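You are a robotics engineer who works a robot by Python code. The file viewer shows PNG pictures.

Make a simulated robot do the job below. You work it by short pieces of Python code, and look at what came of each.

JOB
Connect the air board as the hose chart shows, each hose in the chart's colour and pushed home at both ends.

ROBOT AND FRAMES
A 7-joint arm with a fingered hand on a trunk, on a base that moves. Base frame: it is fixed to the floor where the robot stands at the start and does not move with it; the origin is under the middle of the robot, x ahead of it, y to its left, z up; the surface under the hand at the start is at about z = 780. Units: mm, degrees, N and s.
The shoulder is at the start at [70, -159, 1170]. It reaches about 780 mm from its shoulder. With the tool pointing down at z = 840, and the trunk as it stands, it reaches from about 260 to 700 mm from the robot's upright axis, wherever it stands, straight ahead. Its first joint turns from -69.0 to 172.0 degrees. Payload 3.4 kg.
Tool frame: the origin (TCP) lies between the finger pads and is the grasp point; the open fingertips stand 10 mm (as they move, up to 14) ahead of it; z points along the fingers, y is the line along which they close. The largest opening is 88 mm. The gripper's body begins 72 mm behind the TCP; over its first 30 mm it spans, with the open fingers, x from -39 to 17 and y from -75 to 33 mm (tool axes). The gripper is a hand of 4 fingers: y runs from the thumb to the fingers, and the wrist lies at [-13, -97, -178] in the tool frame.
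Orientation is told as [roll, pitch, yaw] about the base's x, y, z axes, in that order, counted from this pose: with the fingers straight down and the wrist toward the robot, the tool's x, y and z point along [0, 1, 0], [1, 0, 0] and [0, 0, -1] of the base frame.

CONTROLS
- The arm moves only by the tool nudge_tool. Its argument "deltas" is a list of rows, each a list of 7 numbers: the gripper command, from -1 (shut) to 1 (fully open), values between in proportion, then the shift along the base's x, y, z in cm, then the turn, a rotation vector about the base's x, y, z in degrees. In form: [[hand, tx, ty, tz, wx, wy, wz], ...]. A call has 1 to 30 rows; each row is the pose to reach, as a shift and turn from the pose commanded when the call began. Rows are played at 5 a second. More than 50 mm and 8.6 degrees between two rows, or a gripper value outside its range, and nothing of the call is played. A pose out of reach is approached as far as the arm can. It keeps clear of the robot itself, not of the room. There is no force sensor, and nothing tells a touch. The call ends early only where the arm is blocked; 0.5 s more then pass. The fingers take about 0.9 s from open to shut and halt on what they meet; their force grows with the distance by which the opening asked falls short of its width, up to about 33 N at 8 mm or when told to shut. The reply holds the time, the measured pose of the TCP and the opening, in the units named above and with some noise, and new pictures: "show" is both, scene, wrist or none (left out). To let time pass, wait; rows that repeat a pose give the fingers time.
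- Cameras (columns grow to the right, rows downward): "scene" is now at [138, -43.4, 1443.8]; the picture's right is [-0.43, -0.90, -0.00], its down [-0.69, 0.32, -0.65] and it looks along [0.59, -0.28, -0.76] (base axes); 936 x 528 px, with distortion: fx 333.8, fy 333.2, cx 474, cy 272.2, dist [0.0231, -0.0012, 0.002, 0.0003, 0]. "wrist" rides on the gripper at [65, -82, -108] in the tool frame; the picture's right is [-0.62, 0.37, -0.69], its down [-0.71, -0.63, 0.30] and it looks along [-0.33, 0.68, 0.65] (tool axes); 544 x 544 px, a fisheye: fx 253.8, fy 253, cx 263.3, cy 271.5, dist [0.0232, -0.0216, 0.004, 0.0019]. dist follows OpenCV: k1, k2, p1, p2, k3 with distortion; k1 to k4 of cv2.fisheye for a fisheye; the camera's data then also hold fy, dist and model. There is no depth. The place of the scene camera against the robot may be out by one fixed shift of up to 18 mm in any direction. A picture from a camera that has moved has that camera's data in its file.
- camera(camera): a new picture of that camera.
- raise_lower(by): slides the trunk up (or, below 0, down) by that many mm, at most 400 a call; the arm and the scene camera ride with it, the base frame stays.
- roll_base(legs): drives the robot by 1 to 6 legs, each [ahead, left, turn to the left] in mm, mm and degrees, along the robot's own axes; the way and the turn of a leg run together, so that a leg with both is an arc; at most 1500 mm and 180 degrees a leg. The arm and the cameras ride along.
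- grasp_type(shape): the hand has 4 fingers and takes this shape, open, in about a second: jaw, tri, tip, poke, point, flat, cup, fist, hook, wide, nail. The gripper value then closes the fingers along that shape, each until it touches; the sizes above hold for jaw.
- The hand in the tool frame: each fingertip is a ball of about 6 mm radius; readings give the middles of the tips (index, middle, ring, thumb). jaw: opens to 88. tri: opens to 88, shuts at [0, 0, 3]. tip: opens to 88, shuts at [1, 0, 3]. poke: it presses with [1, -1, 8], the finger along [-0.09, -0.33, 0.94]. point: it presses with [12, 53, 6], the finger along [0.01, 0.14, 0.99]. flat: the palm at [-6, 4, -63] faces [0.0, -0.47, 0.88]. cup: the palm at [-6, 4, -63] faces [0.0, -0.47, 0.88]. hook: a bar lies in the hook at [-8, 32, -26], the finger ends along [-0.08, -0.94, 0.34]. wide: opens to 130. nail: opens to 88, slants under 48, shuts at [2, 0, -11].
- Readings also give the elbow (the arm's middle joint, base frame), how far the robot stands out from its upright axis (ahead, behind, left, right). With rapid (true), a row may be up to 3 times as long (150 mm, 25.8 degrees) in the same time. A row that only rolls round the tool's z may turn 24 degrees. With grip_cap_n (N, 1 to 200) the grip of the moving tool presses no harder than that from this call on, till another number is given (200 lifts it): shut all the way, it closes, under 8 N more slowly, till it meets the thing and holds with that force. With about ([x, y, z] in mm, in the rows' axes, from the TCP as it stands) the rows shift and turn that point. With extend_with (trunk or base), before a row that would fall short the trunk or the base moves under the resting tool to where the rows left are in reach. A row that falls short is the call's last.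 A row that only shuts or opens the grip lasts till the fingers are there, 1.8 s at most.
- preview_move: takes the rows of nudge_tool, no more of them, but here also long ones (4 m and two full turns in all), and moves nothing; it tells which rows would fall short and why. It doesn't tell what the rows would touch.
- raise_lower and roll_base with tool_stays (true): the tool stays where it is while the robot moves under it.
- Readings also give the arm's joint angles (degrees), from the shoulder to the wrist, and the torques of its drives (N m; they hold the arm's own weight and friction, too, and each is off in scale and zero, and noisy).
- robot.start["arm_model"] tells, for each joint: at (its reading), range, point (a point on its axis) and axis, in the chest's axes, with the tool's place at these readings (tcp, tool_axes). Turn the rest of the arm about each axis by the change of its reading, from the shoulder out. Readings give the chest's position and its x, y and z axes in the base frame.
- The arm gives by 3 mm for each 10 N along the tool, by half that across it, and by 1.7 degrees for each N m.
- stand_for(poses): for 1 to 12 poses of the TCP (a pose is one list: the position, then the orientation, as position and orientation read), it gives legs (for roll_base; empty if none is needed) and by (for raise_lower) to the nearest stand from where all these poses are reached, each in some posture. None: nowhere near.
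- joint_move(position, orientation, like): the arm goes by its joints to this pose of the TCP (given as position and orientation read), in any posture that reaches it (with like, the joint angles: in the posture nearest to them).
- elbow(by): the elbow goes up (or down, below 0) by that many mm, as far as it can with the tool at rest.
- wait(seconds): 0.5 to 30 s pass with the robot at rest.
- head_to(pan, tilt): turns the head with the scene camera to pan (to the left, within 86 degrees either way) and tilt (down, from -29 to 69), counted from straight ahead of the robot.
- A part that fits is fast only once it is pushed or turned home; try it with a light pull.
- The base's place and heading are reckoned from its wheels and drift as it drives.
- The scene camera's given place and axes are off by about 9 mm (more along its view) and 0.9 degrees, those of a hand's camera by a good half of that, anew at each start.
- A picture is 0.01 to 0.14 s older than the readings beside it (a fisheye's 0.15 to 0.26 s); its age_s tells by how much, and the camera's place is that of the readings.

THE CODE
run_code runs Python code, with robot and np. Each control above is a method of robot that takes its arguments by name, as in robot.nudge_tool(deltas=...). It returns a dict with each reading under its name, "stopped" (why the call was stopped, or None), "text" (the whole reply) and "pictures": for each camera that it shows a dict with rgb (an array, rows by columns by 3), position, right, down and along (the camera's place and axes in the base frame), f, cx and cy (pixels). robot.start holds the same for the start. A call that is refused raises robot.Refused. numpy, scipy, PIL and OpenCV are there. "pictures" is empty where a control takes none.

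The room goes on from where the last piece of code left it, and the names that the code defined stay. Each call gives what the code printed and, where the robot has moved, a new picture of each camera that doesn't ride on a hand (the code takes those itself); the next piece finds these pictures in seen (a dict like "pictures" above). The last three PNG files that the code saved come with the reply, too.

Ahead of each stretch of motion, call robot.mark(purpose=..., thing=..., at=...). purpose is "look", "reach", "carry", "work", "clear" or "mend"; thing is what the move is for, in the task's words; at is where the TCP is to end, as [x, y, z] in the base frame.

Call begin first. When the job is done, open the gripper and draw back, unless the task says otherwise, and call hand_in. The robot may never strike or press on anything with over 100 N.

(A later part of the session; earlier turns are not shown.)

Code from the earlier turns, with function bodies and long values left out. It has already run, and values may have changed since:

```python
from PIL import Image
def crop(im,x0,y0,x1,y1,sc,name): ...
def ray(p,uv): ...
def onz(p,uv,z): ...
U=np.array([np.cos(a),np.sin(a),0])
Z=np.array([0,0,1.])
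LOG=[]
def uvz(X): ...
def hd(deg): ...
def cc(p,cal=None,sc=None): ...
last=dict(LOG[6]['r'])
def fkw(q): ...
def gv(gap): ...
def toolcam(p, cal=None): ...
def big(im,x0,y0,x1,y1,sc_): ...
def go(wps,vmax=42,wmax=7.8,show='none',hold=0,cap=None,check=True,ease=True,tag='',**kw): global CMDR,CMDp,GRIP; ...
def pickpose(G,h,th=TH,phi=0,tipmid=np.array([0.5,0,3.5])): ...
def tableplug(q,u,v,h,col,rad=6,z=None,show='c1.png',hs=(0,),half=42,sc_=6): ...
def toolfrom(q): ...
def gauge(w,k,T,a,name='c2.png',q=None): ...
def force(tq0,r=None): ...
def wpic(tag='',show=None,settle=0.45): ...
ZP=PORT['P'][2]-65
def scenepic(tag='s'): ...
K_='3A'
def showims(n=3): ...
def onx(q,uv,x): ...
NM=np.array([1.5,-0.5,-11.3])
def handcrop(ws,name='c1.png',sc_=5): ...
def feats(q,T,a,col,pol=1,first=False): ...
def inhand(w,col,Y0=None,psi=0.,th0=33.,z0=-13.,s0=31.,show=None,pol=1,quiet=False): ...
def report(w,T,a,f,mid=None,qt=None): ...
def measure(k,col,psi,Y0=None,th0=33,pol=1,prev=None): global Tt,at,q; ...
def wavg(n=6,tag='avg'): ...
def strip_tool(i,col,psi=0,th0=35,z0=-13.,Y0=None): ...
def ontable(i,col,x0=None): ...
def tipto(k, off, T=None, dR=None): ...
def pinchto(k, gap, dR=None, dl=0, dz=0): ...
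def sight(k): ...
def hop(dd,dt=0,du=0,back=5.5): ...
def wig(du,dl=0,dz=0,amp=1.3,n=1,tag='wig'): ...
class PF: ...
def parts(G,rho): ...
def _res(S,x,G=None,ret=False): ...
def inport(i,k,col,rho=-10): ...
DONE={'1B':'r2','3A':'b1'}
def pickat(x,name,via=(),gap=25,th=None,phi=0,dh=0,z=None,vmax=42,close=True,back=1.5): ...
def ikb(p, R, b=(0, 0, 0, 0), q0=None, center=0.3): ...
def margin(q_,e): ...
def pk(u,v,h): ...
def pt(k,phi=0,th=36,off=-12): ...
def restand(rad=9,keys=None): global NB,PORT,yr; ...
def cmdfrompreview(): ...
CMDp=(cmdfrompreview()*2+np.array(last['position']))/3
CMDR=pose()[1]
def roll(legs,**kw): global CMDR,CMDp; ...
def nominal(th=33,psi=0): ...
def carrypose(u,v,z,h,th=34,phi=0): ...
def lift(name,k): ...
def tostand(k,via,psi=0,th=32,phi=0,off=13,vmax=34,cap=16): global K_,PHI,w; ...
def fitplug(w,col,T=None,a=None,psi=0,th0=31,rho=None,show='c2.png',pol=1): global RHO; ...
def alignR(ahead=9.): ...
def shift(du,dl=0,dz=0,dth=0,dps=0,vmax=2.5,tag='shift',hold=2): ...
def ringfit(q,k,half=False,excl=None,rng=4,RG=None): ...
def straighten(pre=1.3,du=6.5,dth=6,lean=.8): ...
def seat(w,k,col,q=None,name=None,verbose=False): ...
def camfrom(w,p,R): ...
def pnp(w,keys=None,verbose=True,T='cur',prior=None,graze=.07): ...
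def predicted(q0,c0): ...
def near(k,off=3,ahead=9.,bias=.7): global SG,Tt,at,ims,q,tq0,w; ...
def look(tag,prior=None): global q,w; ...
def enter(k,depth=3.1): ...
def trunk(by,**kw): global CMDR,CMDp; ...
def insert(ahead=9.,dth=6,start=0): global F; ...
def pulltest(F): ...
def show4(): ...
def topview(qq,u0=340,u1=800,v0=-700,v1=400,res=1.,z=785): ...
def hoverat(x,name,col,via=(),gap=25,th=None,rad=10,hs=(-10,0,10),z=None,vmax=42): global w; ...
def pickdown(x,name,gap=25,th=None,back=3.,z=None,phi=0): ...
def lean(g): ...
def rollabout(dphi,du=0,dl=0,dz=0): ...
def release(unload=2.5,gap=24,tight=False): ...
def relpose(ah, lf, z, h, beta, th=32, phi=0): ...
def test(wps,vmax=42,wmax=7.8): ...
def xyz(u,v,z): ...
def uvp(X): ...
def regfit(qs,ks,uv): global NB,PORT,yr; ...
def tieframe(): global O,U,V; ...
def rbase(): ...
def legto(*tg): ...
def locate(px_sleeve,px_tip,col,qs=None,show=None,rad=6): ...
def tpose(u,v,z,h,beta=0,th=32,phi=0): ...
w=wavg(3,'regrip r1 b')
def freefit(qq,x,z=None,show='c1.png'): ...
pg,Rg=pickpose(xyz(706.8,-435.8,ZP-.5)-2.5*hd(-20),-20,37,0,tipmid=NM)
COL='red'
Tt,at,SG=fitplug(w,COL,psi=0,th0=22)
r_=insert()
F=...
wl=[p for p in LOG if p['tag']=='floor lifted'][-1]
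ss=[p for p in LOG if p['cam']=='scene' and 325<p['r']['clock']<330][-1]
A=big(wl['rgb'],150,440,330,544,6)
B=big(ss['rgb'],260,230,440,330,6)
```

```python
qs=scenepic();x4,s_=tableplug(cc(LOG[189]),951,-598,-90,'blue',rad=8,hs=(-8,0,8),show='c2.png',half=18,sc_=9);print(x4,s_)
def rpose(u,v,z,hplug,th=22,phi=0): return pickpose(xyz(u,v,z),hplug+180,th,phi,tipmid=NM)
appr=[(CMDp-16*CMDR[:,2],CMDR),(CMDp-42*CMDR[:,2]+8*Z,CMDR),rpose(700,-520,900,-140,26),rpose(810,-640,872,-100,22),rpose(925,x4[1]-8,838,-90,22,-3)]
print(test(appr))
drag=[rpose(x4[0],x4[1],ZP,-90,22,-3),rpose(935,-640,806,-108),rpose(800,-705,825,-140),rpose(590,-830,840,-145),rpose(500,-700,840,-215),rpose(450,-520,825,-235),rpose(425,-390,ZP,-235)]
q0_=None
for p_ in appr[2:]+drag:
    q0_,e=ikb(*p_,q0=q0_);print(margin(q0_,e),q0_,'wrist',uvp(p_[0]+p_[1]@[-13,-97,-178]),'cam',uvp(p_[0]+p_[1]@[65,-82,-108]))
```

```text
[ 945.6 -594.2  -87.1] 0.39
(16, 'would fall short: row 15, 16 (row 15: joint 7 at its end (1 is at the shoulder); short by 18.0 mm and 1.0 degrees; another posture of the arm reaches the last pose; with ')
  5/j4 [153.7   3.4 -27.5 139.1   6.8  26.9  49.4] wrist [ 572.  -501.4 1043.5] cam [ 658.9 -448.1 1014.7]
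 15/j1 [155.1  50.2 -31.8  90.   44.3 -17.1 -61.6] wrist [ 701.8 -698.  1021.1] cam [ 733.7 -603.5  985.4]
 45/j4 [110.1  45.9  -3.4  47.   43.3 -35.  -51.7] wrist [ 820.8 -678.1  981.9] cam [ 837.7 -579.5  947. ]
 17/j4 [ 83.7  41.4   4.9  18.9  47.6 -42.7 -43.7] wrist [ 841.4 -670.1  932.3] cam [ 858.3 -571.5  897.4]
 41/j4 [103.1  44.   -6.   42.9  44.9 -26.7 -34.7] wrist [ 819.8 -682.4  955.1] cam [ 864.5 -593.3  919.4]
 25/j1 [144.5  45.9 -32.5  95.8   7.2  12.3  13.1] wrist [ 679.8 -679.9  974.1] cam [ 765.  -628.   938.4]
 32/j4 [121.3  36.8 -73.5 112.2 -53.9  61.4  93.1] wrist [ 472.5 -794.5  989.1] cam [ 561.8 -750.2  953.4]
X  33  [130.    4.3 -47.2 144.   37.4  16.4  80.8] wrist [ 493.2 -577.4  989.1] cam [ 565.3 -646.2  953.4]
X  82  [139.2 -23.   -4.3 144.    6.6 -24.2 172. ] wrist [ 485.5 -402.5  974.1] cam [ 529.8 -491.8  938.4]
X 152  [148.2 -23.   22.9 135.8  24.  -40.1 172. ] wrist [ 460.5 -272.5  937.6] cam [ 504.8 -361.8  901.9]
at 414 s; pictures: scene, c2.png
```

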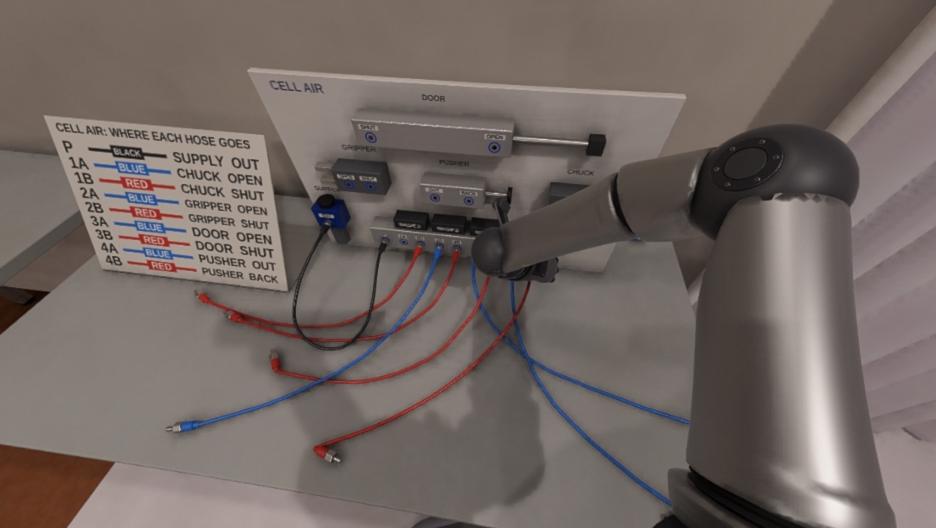

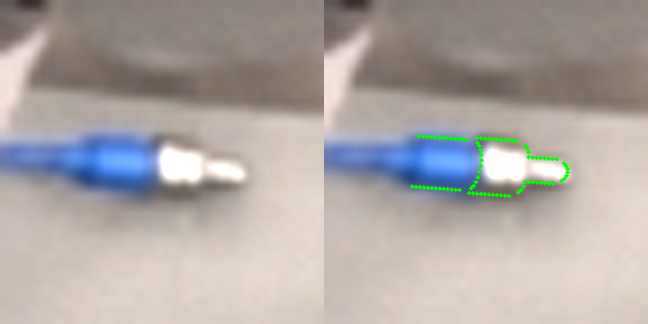

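```python
ret=[(CMDp-16*CMDR[:,2],CMDR),(CMDp-42*CMDR[:,2]+8*Z,CMDR)]
hov=rpose(922,x4[1]-8,838,-87,22,-3);gr=rpose(x4[0],x4[1],ZP,-87,22,-3)
print(last['joint angles'])
opts={'a':[rpose(730,-520,890,-160,26),rpose(810,-640,872,-130,22)],'b':[rpose(700,-450,900,-120,26),rpose(760,-600,880,-85,22),rpose(840,-640,865,-85,22)],
'c':[rpose(720,-500,860,-150,15),rpose(810,-630,850,-110,12)],'d':[rpose(720,-520,900,-140,35,15),rpose(810,-640,872,-100,30,15)],'e':[rpose(720,-520,900,-140,26,-20),rpose(810,-640,872,-100,22,-15)],
'f':[rpose(720,-540,880,-175,20),rpose(800,-660,860,-150,15),rpose(880,-640,850,-115,15)]}
for k,v in opts.items(): print(k,test(ret+v+[hov]),'|',test(ret+v+[hov,gr])[1][:60])
```

```text
[123.1, 25.5, 31.1, 105.3, 78.1, 71.2, 16.1]
a (17, 'every row is in reach') | would fall short: row 18 (row 18: the arm is stretched; shor
b (19, 'every row is in reach') | would fall short: row 19 (row 19: the arm is stretched; shor
c (15, 'every row is in reach') | would fall short: row 16 (row 16: the arm is stretched; shor
d (16, 'would fall short: row 15, 16 (row 15: joint 3, 7 at its end (1 is at the shoulder); short by 23.0 mm and 4.0 degrees; another posture of the arm reaches the last pose; wi') | would fall short: row 14, 15, 16, 17 (row 14: joint 7 at its
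e (17, 'every row is in reach') | would fall short: row 18 (row 18: the arm is stretched; shor
f (20, 'every row is in reach') | would fall short: row 22 (row 22: the arm is stretched; shor
at 414 s; pictures: scene
```

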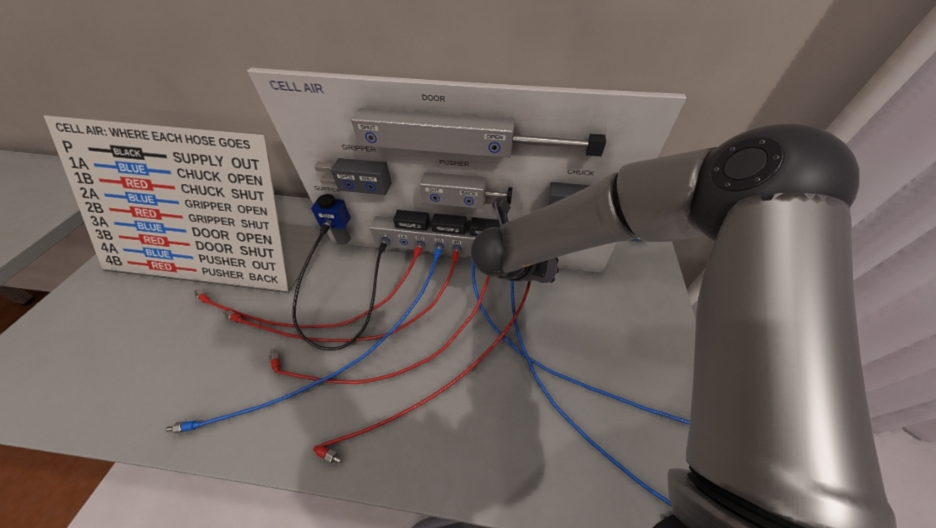

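```python
via=release(unload=2.3,tight=True)
robot.mark(purpose='reach',thing='blue hose behind the board',at=list(gr[0]))
go(via+[rpose(730,-520,895,-160,26),rpose(810,-640,895,-130,22),rpose(918,x4[1]-8,890,-87,20,-3)+(gv(22),)],vmax=36)
trunk(-52)
w=wavg(3,'b4 hover');qq=camfrom(w,.5*(CMDp+toolfrom(cc(w))[0]),toolfrom(cc(w))[1]);crop(w['rgb'],0,0,544,544,1.8,'w0.png');print(last['joint angles'],uvp(CMDp))
x5,s_=tableplug(qq,*x4,'blue',rad=8,hs=(-8,0,8),show='c2.png',half=50,sc_=5);print(x5,s_)
```

```text
trunk None [-0.8 -0.3  0.1] [-644.0, 196.0]
[122.9, 45.2, -9.1, 53.6, 35.0, -36.3, -48.1] [ 918.2 -600.2  827. ]
[ 947.5 -593.8  -88.9] 0.37
at 421 s; pictures: scene, w0.png, c2.png
```

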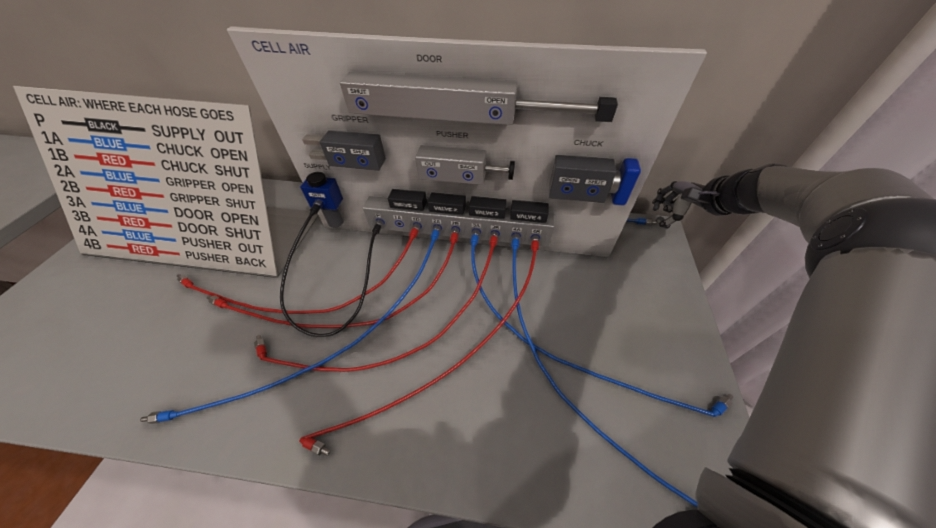

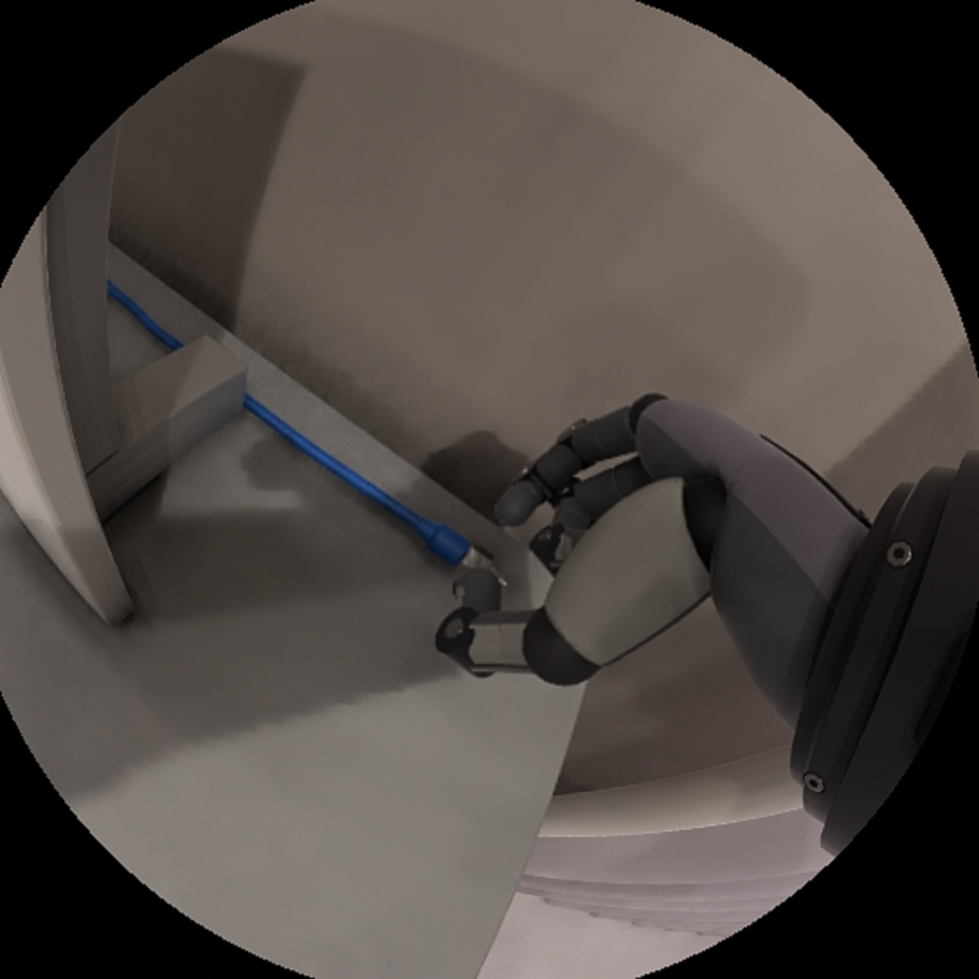

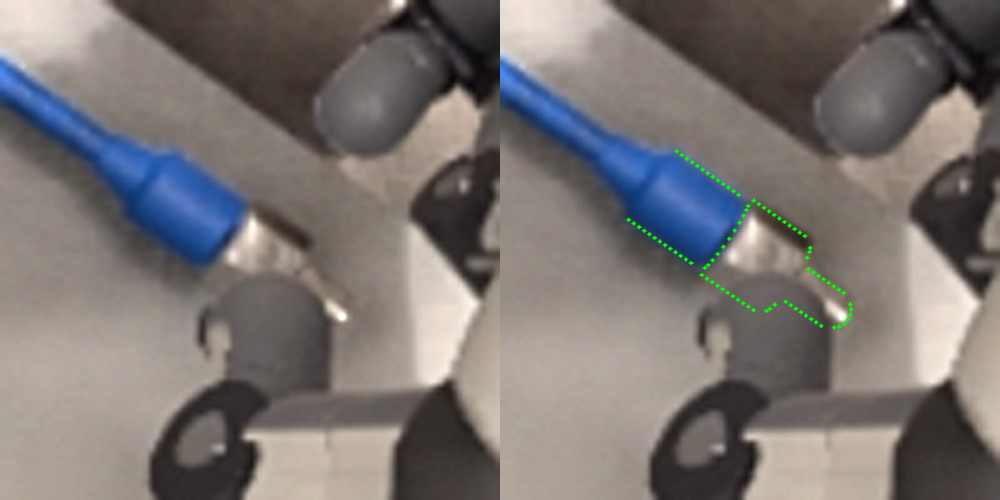

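```python
qt=toolcam(w);pg,Rg=rpose(947,-594,ZP-1,-88,18,-3)
for px in[(527,470),(580,422),(620,405),(655,394),(700,402),(780,440)]:
    r_=ray(qt,np.array(px)/1.8)[0];o=[]
    for x0 in(0,8):
        X=qt['position']+r_*(x0-qt['position'][0])/r_[0];o+=[X,round(uvp(pg+Rg@X)[0])]
    print(px,*o)
print('table back edge',uvp(onz(qq,np.array([(300,380),(400,457),(470,510)])/1.8,782)))
print('foot end',uvp(onz(qq,np.array([(244,415)])/1.8,782)),'board edge',uvp(onz(qq,np.array([(118,627),(133,612)])/1.8,782)),'hose',uvp(onz(qq,np.array([(248,402),(178,346),(110,287)])/1.8,785)))
print(margin(*ikb(pg,Rg)),test([(pg+14*Z,Rg),(pg,Rg)]))
```

```text
(527, 470) [ 0.  45.1 -5.9] 993 [  8.   28.5 -18. ] 975
(580, 422) [  0.   65.9 -26.4] 1013 [  8.   46.7 -36. ] 993
(620, 405) [  0.   64.  -45.6] 1010 [  8.   45.1 -52.8] 991
(655, 394) [  0.   59.5 -61.1] 1005 [  8.   41.1 -66.5] 986
(700, 402) [  0.   39.4 -78.3] 984 [  8.   23.4 -81.5] 968
(780, 440) [  0.    4.7 -98.8] 949 [  8.   -6.9 -99.5] 937
table back edge [[ 981.9 -481.1  782. ]
 [ 980.  -549.2  782. ]
 [ 978.8 -593.   782. ]]
foot end [[ 941.1 -480.2  782. ]] board edge [[ 834.4 -514.9  782. ]
 [ 842.3 -515.1  782. ]] hose [[ 946.3 -477.2  785. ]
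 [ 945.8 -422.4  785. ]
 [ 946.2 -346.9  785. ]]
 31/j4 (2, 'every row is in reach')
at 421 s; pictures: scene
```

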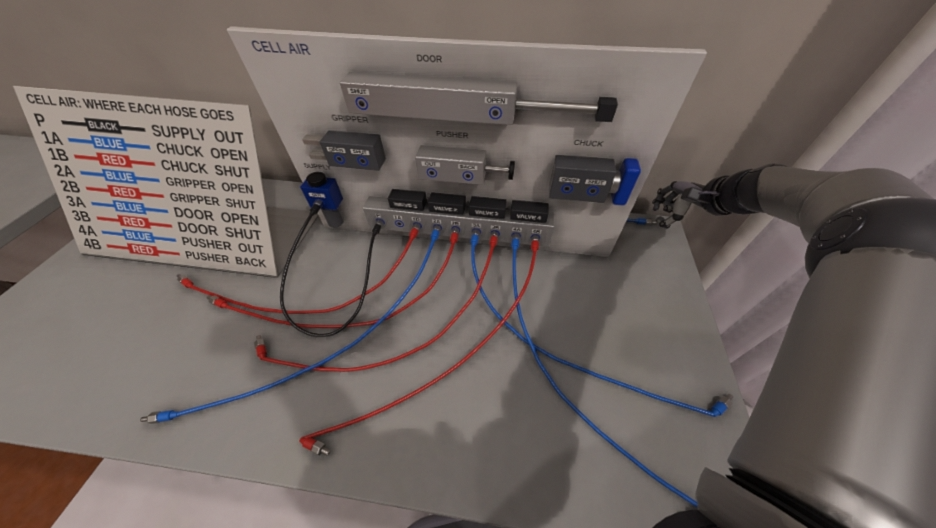

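```python
pg,Rg=rpose(946.5,-592,ZP-1,-88,18,-2);tq0=np.array(last['joint torques'])
go([(pg+16*Z-3*U,Rg)],vmax=14);F1=force(tq0);print(F1)
go([(pg,Rg)],vmax=6,hold=1);print('lag',uvz(np.array(last['position'])-CMDp),force(tq0))
go([(pg,Rg,-1)],hold=2,cap=8);print('gripped',last['finger_gap'],force(tq0));w=wpic('grip b4',settle=0);handcrop([w])
```

```text
[-3.4 -2.5  3.7]
lag [-0.6  0.6  0.7] [-4.3 -2.7  2.2]
gripped 12.0 [-4.6 -3.3  3.5]
at 426 s; pictures: scene, c1.png
```

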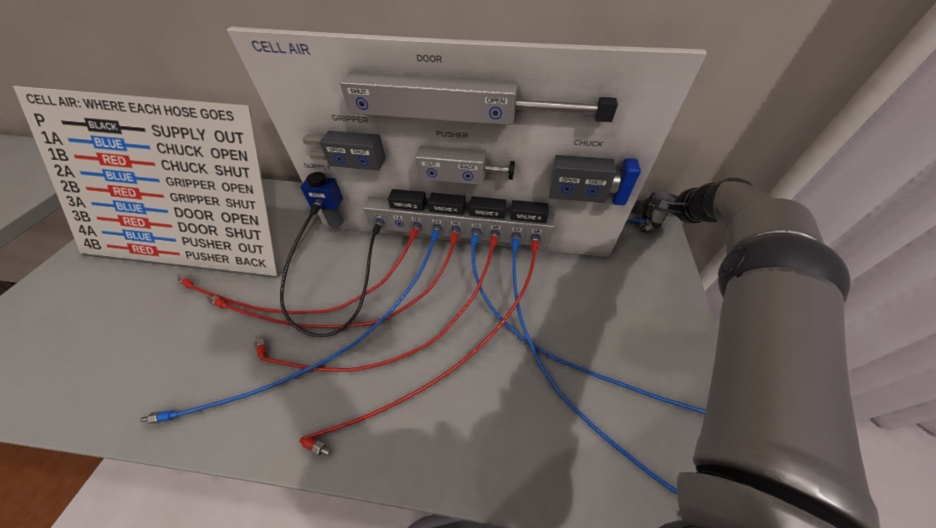

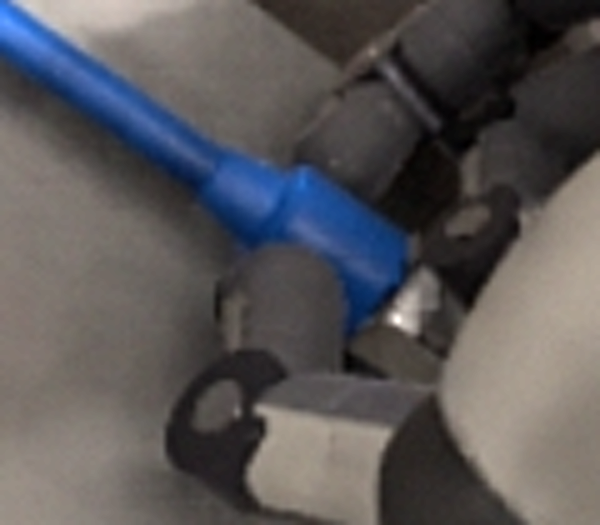

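```python
w=wpic('grip b4 b',settle=0.3);print(last['finger_gap'],last['fingertips']);handcrop([LOG[w['id']-1],w])
drag=[rpose(935,-635,800,-100,18,-2),rpose(810,-700,815,-135,20),rpose(620,-800,825,-145,22)]
print(test(drag,30))
for hp,u,v in[(-190,632,-650),(-185,640,-660),(-200,640,-640),(-180,620,-670)]: print(test(drag+[rpose(u,v,835,hp,22)],30))
```

```text
12.0 [[2.6, 11.3, -11.1], [-7.0, -3.3, -46.8], [-20.5, -4.7, -51.8], [1.5, -10.0, -12.1]]
(14, 'every row is in reach')
(24, 'every row is in reach')
(24, 'every row is in reach')
(25, 'every row is in reach')
(23, 'every row is in reach')
at 426 s; pictures: scene, c1.png
```

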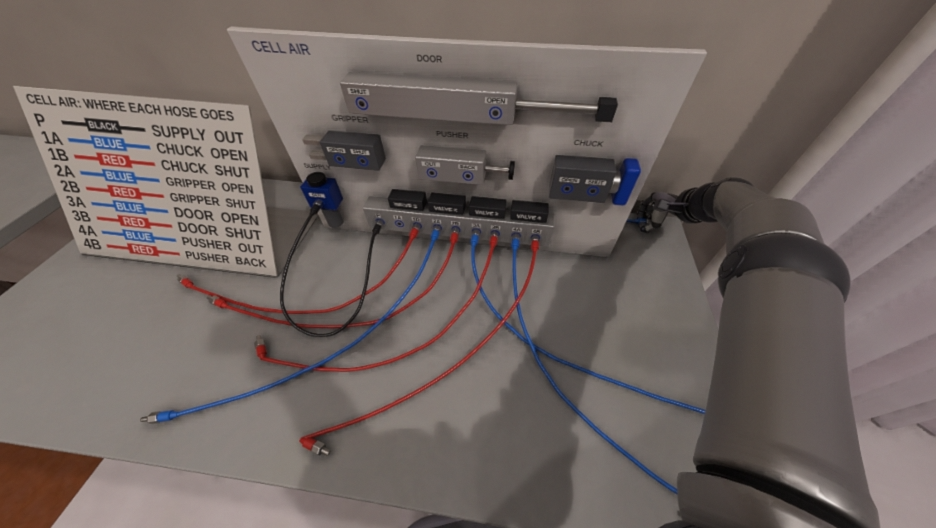

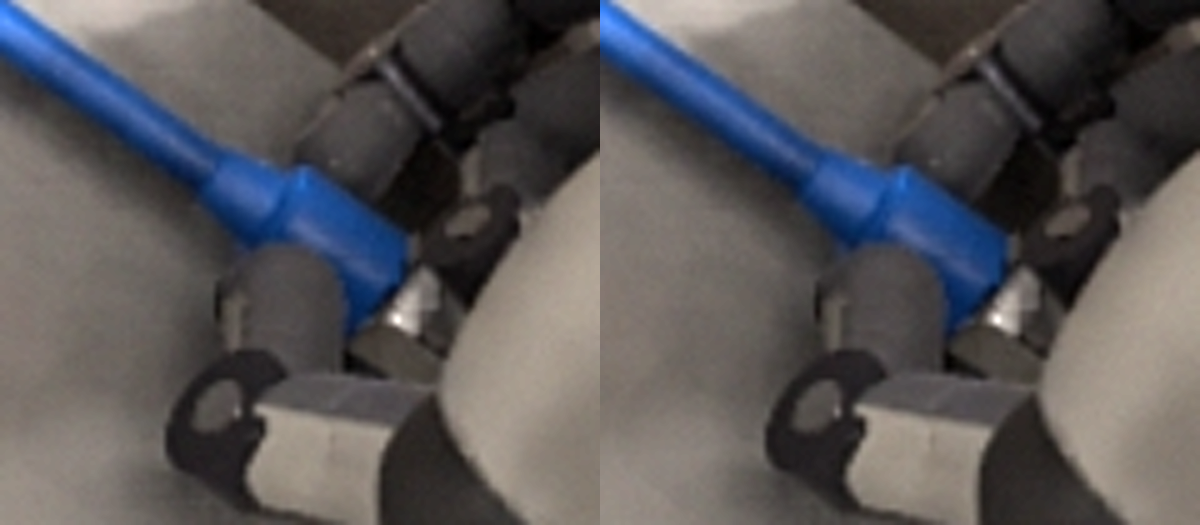

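```python
robot.mark(purpose='carry',thing='blue hose out from behind the board',at=list(rpose(430,-400,ZP,-235)[0]))
go([(CMDp+8*Z-2*U,CMDR)],vmax=8,ease=False);print(last['finger_gap'])
go(drag[:2]+[rpose(720,-748,820,-142,21)],vmax=24,cap=14);print(last['finger_gap'],last['fingertips'][0],last['fingertips'][3],uvz(np.array(last['position'])-CMDp))
w=wpic('b4 drag',show=1.6,settle=0)
```

```text
11.7
10.0 [2.2, 10.4, -10.8] [2.1, -8.4, -12.3] [ 0.7  0.5 -0.4]
at 430 s; pictures: scene, w0.png
```

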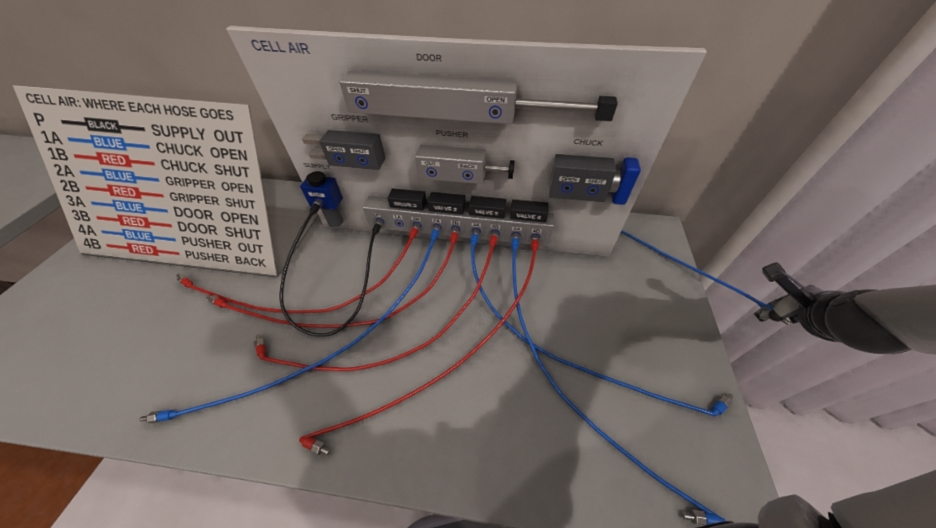

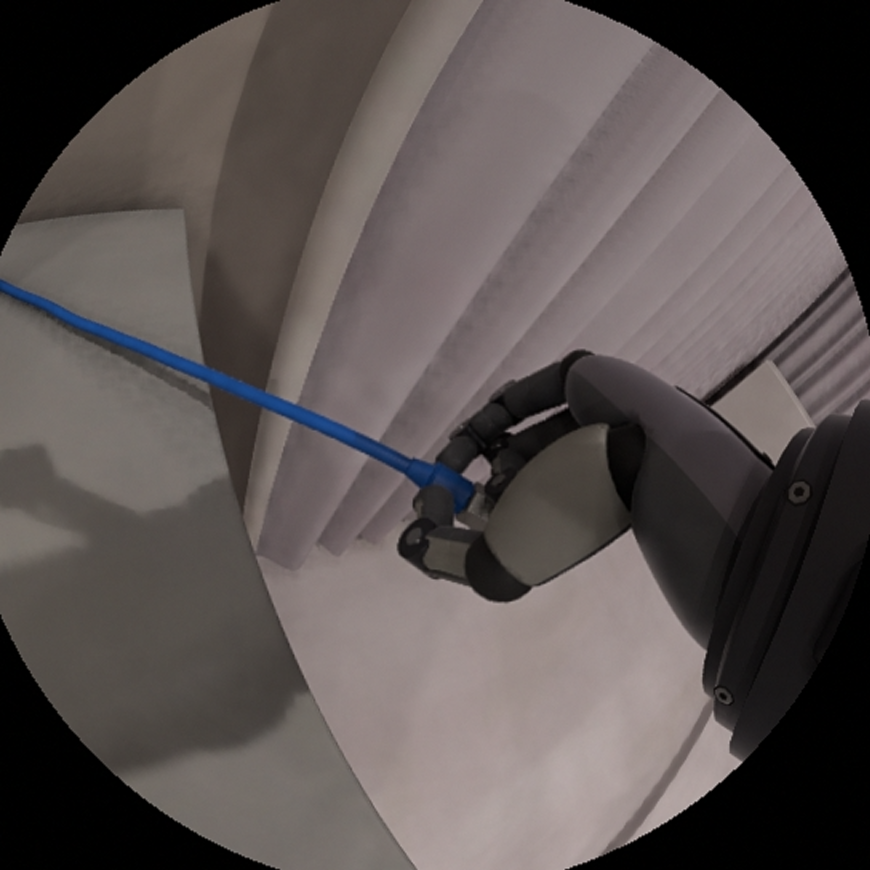

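```python
QN=[116,20,14,88,76,52,12]
def ikat(p,R,u,v,h,zc,q0=None):
    x,H=rbase();return ikb(p,R,(u-x[0],v-x[1],h-H,zc-last['chest position'][2]),q0=QN if q0 is None else q0)
tasks={'b4set':rpose(430,-390,ZP,-235),'b4':pk(430,-390,125),'1A':pt('1A',0,30),'b4f':pk(600,-490,-80),'r2f':pk(635,300,65),'r3f':pk(605,205,80),'b3f':pk(408,160,105),'r4f':pk(528,80,35),'r1f':pk(410,-60,-110),'b1f':pk(555,-645,-50),'b2f':pk(408,-590,90),'CS':pt('CS',10,30),'GO':pt('GO',-10,30),'PO':pt('PO',0,30),'DS':pt('DS',0,30),'DO':pt('DO',0,30)}
print('                       '+' '.join('%6s'%k for k in tasks))
for b in [(165,30,10,1190),(165,-10,10,1190),(165,-40,10,1190),(165,0,0,1190),(165,0,10,1120),(140,0,15,1160)]:
    print('%-23s'%str(b)+' '.join(margin(*ikat(*t,*b)) for t in tasks.values()))
far=[rpose(640,-820,835,-140,22),rpose(572,-880,870,-142,22)];print(test(far,24))
```

```text
b4set     b4     1A    b4f    r2f    r3f    b3f    r4f    r1f    b1f    b2f     CS     GO     PO     DS     DO
(165, 30, 10, 1190)     30/j4 X  65   36/j2  39/j4  17/j2  35/j2  21/j4  19/j2  42/j6  37/j4 X 117   37/j1  26/j2  42/j1  36/j1  22/j1
(165, -10, 10, 1190)    26/j4  32/j6  33/j2  40/j6   8/j2  31/j2  25/j4  16/j2  40/j6  54/j4 X  57   36/j1  22/j2  43/j2  36/j6  29/j1
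(165, -40, 10, 1190)    24/j4  36/j6  30/j2  40/j6 X  33   27/j2  30/j4  14/j2  38/j6  63/j4 X  22   35/j1  19/j2  41/j2  34/j2  31/j1
(165, 0, 0, 1190)       30/j4  33/j6  27/j2  35/j6 X  46   25/j2  28/j4  16/j2  35/j6  47/j4 X 213   52/j1  15/j2  37/j2  30/j2  38/j1
(165, 0, 10, 1120)      16/j4  29/j6  35/j2  39/j6  14/j2  32/j2  11/j4  16/j2  34/j4  57/j1 X  66   23/j1  24/j2  36/j1  31/j6  27/j1
(140, 0, 15, 1160)      25/j4  29/j6  38/j2  38/j6  17/j2  35/j2  18/j4  20/j2  39/j6  51/j4 X  97   29/j1  28/j2  39/j1  35/j1  19/j1
(9, 'every row is in reach')
at 430 s; pictures: scene
```

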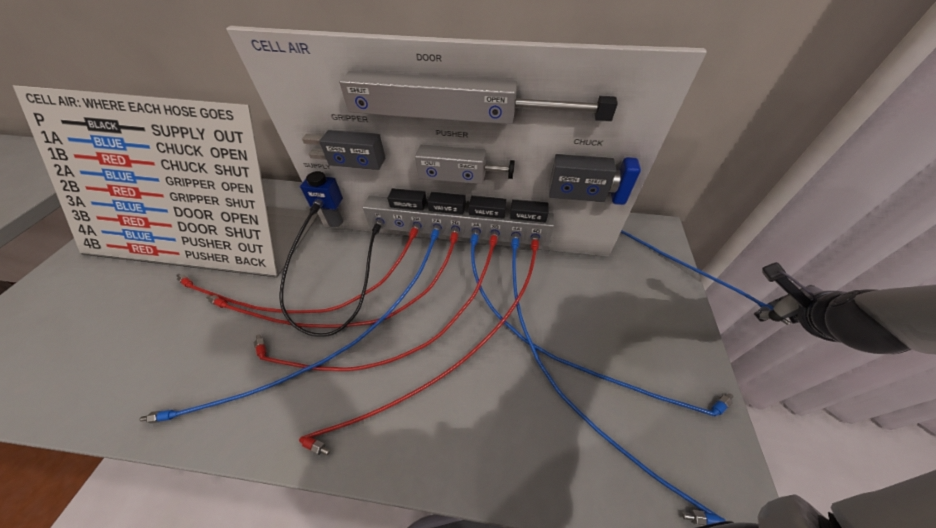

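```python
go([rpose(640,-820,825,-140,22),rpose(562,-888,825,-142,22)],vmax=20,hold=1);print(last['finger_gap'],uvz(np.array(last['position'])-CMDp))
w=wpic('b4 drag',show=1.6,settle=0);qs=scenepic();Image.fromarray(topview(qs,350,1050,-950,-300)).save('c2.png')
```

```text
10.0 [-0.1 -1.  -1.7]
at 434 s; pictures: scene, w0.png, c2.png
```

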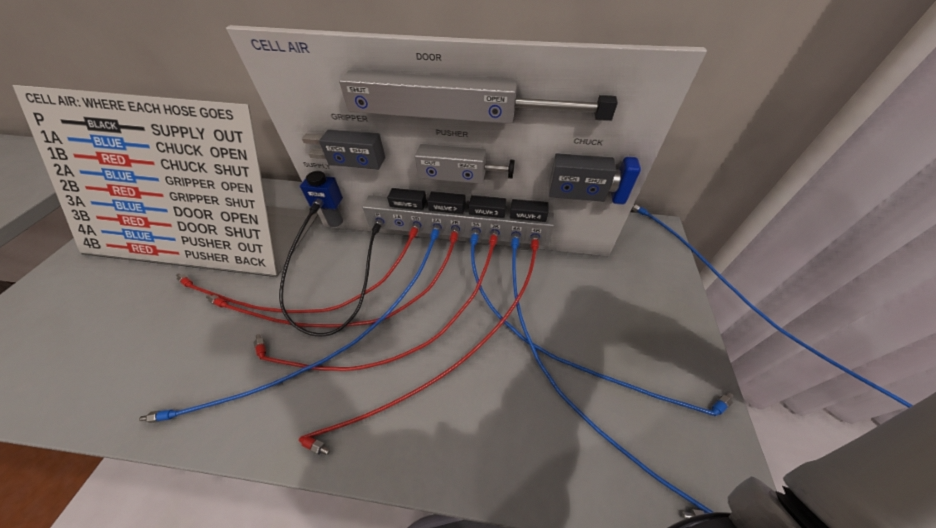

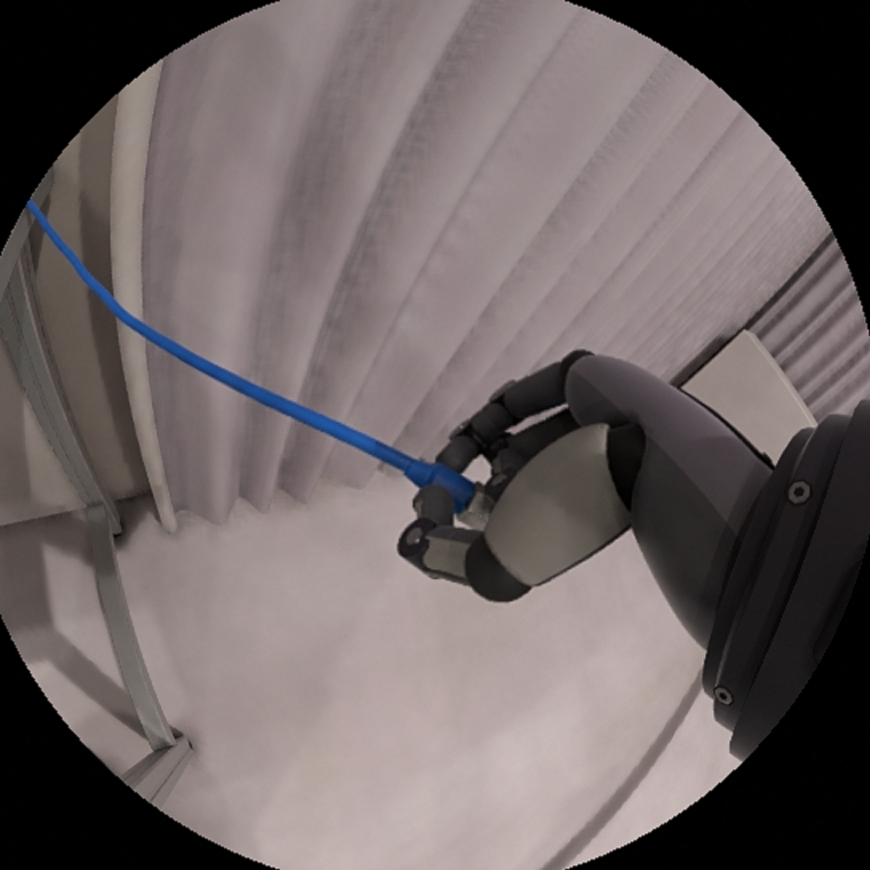

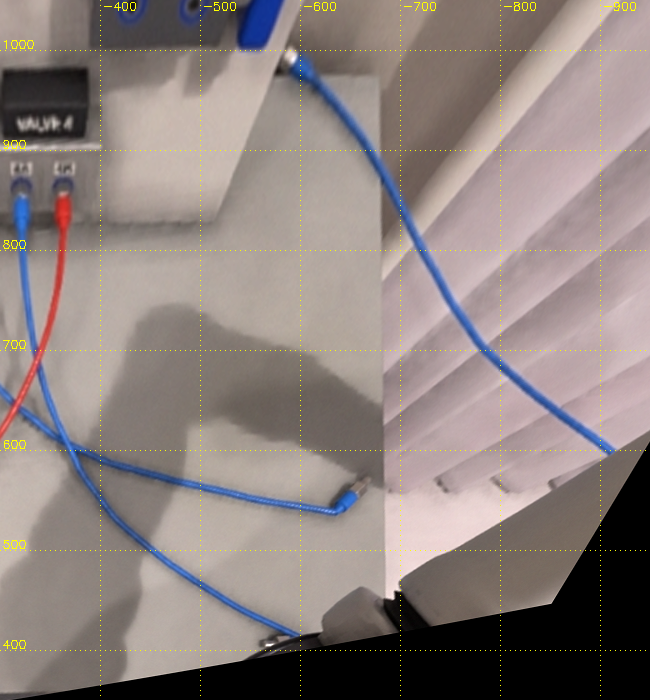

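```python
go([rpose(566,-835,915,-152,24)],vmax=30)
roll(legto((160,-10,12)));print(rbase(),uvp(CMDp),last['finger_gap'])
qs=restand(rad=8);tieframe();Image.fromarray(topview(qs,300,1050,-800,400)).save('c2.png');w=wpic('b4 drag',show=1.3,settle=0)
```

```text
rolled to [149.7 -49.8  -3.5] [157.5  -8.4   0. ] stopped None cmd-meas [ 3.1 -4.1 -0.6]
(array([161.6,  -2.9]), np.float64(11.862296747207003)) [ 449.1 -537.5  904.7] 9.0
restand ['1A', 'GO', 'GS', 'PO', 'PB', 'CO', 'CS', 'DS', 'DO'] [-0.23  2.33] 0.06301012985946004 rms 0.09
restand ['1A', 'GO', 'GS', 'PO', 'PB', 'CO', 'CS', 'DS', 'DO'] [ 0.01 -0.01] 0.0019884637969056515 rms 0.09
frame heading -15.30 O [-5.4 -2.7  0. ] robot [162.   -4.5   0. ] P [789.7 -53.  853.4] 4B [ 792.9 -356.2  853.5]
at 438 s; pictures: scene, c2.png, w0.png
```

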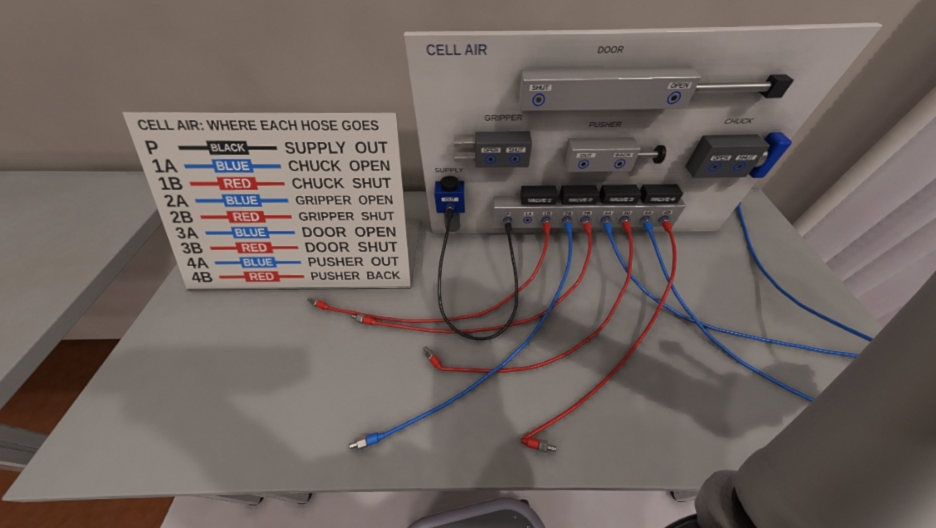

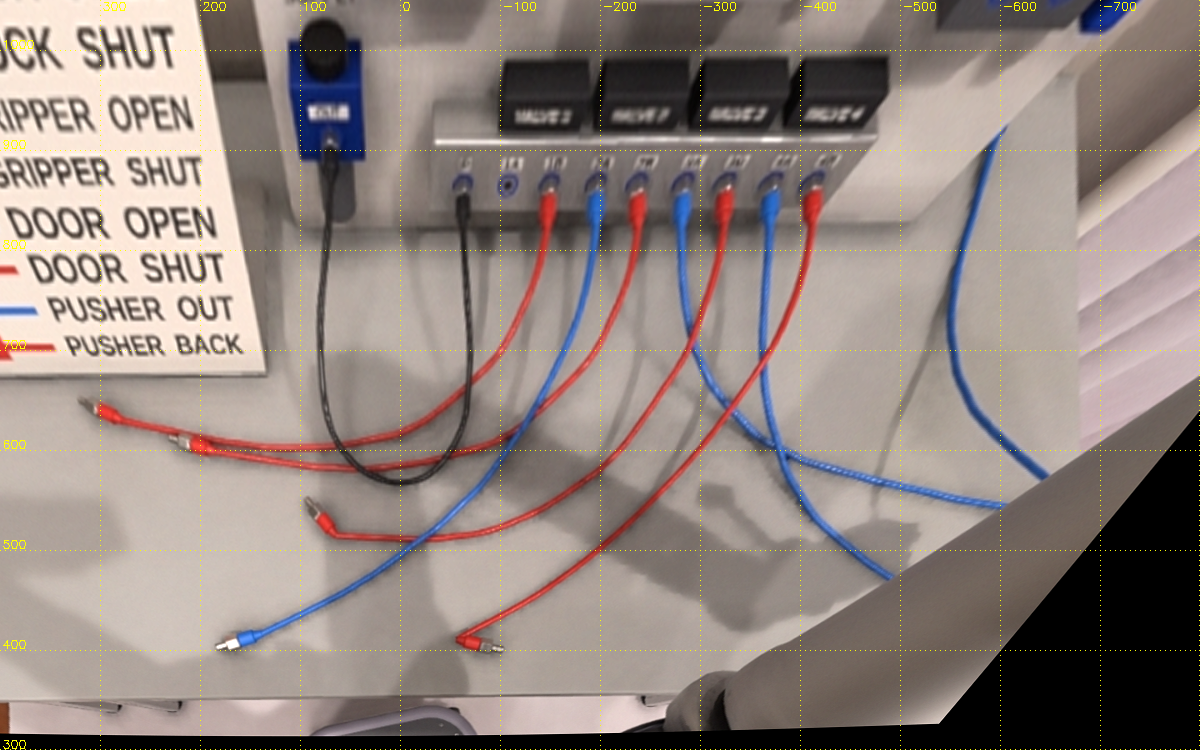

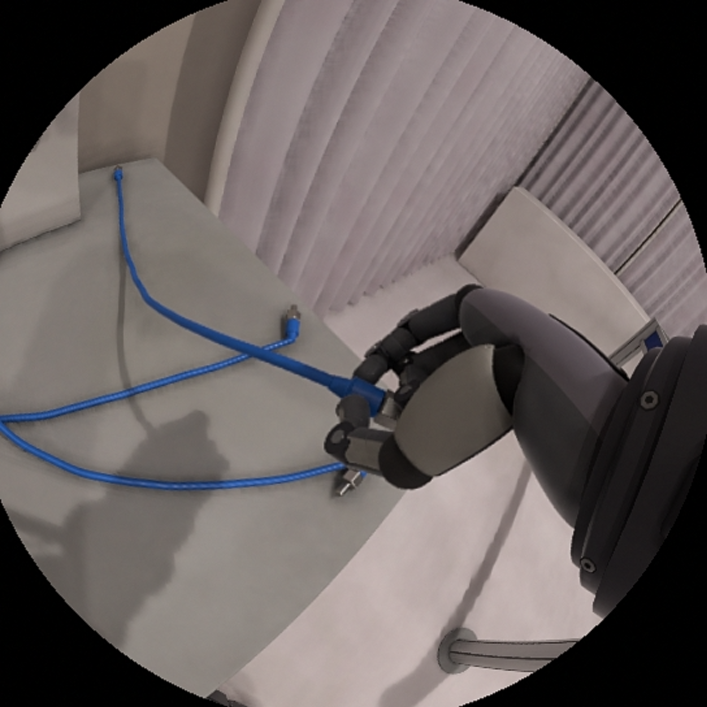

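```python
for u,v,h in[(440,-370,145),(430,-300,135),(430,-300,145),(430,-300,120),(425,-250,130),(450,-330,125)]:
    o=[];q0_=None
    for zc in(1150,):
        for hh in(h-180,h-135,h-90,h-45,h):
            x,H=rbase();q0_,e=ikb(*pickpose(xyz(u,v,ZP+(0 if hh in(h,h-180) else 50)),hh,22 if hh<h-90 else 35,0,tipmid=NM),(0,0,0,zc-last['chest position'][2]),q0=q0_);o.append(margin(q0_,e))
    print((u,v,h),o,q0_)
print(last['joint angles'])
```

```text
(440, -370, 145) [' 14/j4', '  1/j4', ' 20/j4', ' 33/j6', ' 27/j6'] [  92.3   45.4  -39.    77.2 -118.8   88.2   40.6]
(430, -300, 135) [' 12/j4', 'X  88 ', '  3/j4', ' 22/j4', ' 38/j6'] [ 101.9   42.5  -38.6   97.9 -112.5   77.3   37.1]
(430, -300, 145) ['  9/j4', 'X  92 ', '  7/j4', ' 26/j4', ' 35/j6'] [  98.5   37.3  -38.8   95.4 -115.1   79.8   34.3]
(430, -300, 120) ['  1/j2', 'X  61 ', 'X  16 ', ' 16/j4', ' 41/j4'] [ 107.9   49.7  -39.9  102.6 -107.4   73.2   39.6]
(425, -250, 130) ['X  60 ', 'X 106 ', 'X  47 ', ' 11/j4', ' 35/j4'] [ 106.3   41.3  -36.   109.5 -106.7   70.2   33.2]
(450, -330, 125) ['  6/j2', 'X  20 ', '  5/j4', ' 25/j4', ' 37/j6'] [ 103.6   48.8  -38.8   92.2 -111.1   78.    45.1]
[150.4, 22.1, -92.6, 118.6, -79.3, 48.8, 106.7]
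at 438 s; pictures: none, as the robot has not moved
```

```python
for zc in(1180,1210):
  for u,v,h in[(440,-370,145),(435,-400,150),(450,-370,135),(460,-350,140)]:
    o=[];q0_=None
    for hh,dz in((h-180,0),(h-160,30),(h-135,30),(h-110,30),(h-90,30),(h-45,30),(h,0)):
        q0_,e=ikb(*pickpose(xyz(u,v,ZP+dz),hh,22 if hh<h-60 else 35,0,tipmid=NM),(0,0,0,zc-last['chest position'][2]),q0=q0_);o.append(margin(q0_,e))
    print(zc,(u,v,h),o)
print(last['trunk travel left (down, up)'],last['chest position'])
```

```text
1180 (440, -370, 145) [' 19/j4', ' 10/j4', '  9/j4', ' 14/j4', ' 20/j4', ' 36/j6', ' 27/j6']
1180 (435, -400, 150) [' 20/j4', ' 12/j4', ' 13/j4', ' 20/j4', ' 28/j4', ' 33/j6', ' 23/j6']
1180 (450, -370, 135) [' 24/j4', ' 13/j4', '  9/j4', ' 12/j4', ' 17/j4', ' 39/j6', ' 30/j6']
1180 (460, -350, 140) [' 22/j4', ' 11/j4', '  8/j4', ' 11/j4', ' 16/j4', ' 40/j6', ' 30/j6']
1210 (440, -370, 145) [' 25/j4', ' 15/j4', ' 14/j4', ' 19/j4', ' 25/j4', ' 38/j6', ' 28/j6']
1210 (435, -400, 150) [' 26/j4', ' 17/j4', ' 18/j4', ' 25/j4', ' 32/j4', ' 35/j6', ' 22/j6']
1210 (450, -370, 135) [' 29/j4', ' 18/j4', ' 15/j4', ' 17/j4', ' 22/j4', ' 41/j6', ' 30/j6']
1210 (460, -350, 140) [' 28/j4', ' 17/j4', ' 14/j4', ' 16/j4', ' 21/j4', ' 41/j6', ' 31/j6']
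[-644.0, 196.0] [147.8, -49.6, 1020.3]
at 438 s; pictures: none, as the robot has not moved
```

```python
trunk(175,tool_stays=True)
pg,Rg=rpose(440,-380,ZP+.8,-215,20)
wp=[rpose(438,-450,860,-195,22),(pg+14*Z,Rg)];print(test(wp,30))
go(wp,vmax=30);go([(pg,Rg)],vmax=6,hold=1);go([(pg,Rg,gv(26))],hold=2)
w=wpic('b4 set',settle=0);qq=camfrom(w,.5*(CMDp+toolfrom(cc(w))[0]),toolfrom(cc(w))[1]);crop(w['rgb'],0,0,544,544,1.5,'w0.png')
x5,s_=tableplug(qq,436,-377,145,'blue',rad=8,hs=(-16,-8,0,8,16),show='c2.png',half=50,sc_=5);print(x5,s_)
```

```text
trunk None [ 0.  -0.3 -0.1] [-819.0, 21.0]
(8, 'every row is in reach')
[ 435.8 -380.4  146.2] 0.34
at 446 s; pictures: scene, w0.png, c2.png
```

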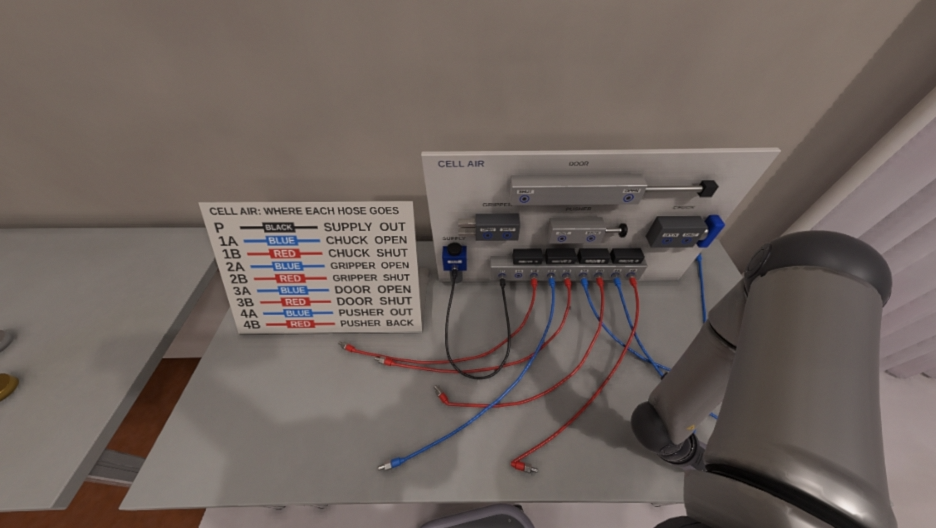

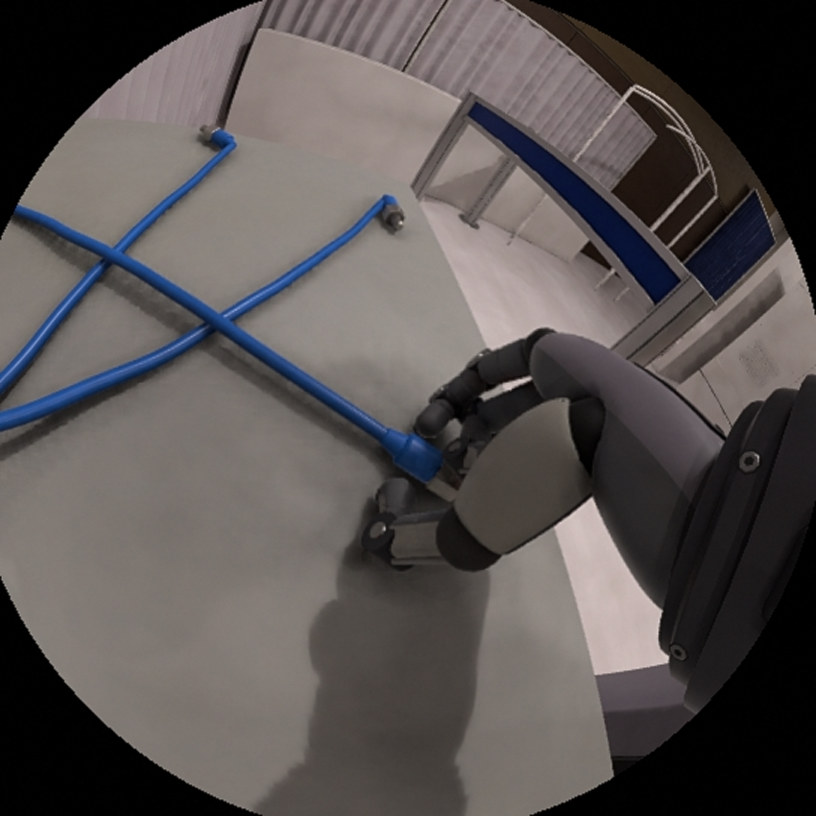

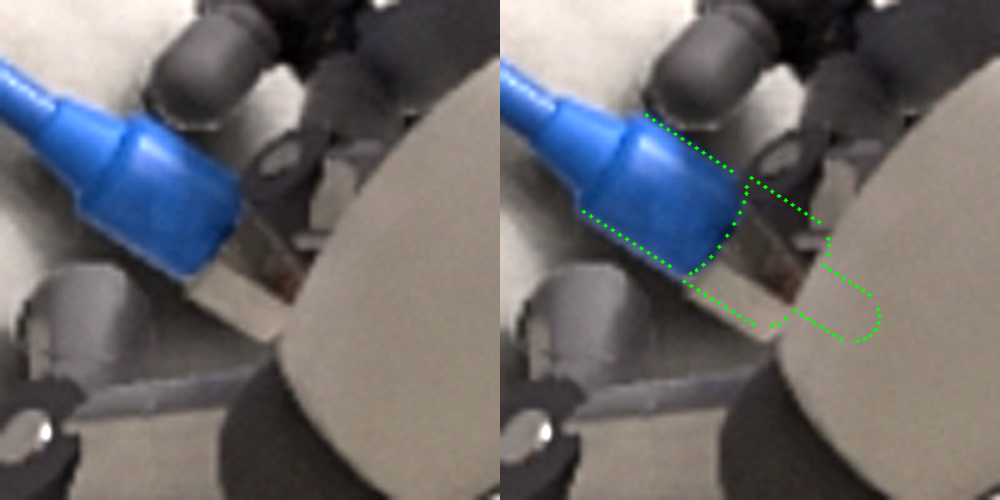

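```python
via=[(CMDp+24*Z,CMDR)]+[pickpose(xyz(445,-392,ZP+42),hh,th_,0,tipmid=NM) for hh,th_ in((0,22),(50,24),(100,30))]
print(test(via+[pickpose(xyz(452,-392,ZP+44),146,35,0,tipmid=NM)]))
x5=hoverat(x5,'blue hose for 1A, first plug','blue',via,rad=8)
qq=camfrom(w,.5*(CMDp+toolfrom(cc(w))[0]),toolfrom(cc(w))[1]);T_,a_=freefit(qq,x5,show=None);print(last['joint angles'])
```

```text
(24, 'every row is in reach')
plug [ 435.6 -378.9  144.7] 0.3
fit [0.  0.  0.  0.  0.  1.3] cost 3.7 tip [ 411.1 -361.   787.7] sleeve [ 435.9 -377.9  786.7] heading 145.6 pitch 1.8
[78.5, 39.3, -46.0, 68.3, -104.0, 101.1, 40.2]
at 452 s; pictures: scene, c2.png
```

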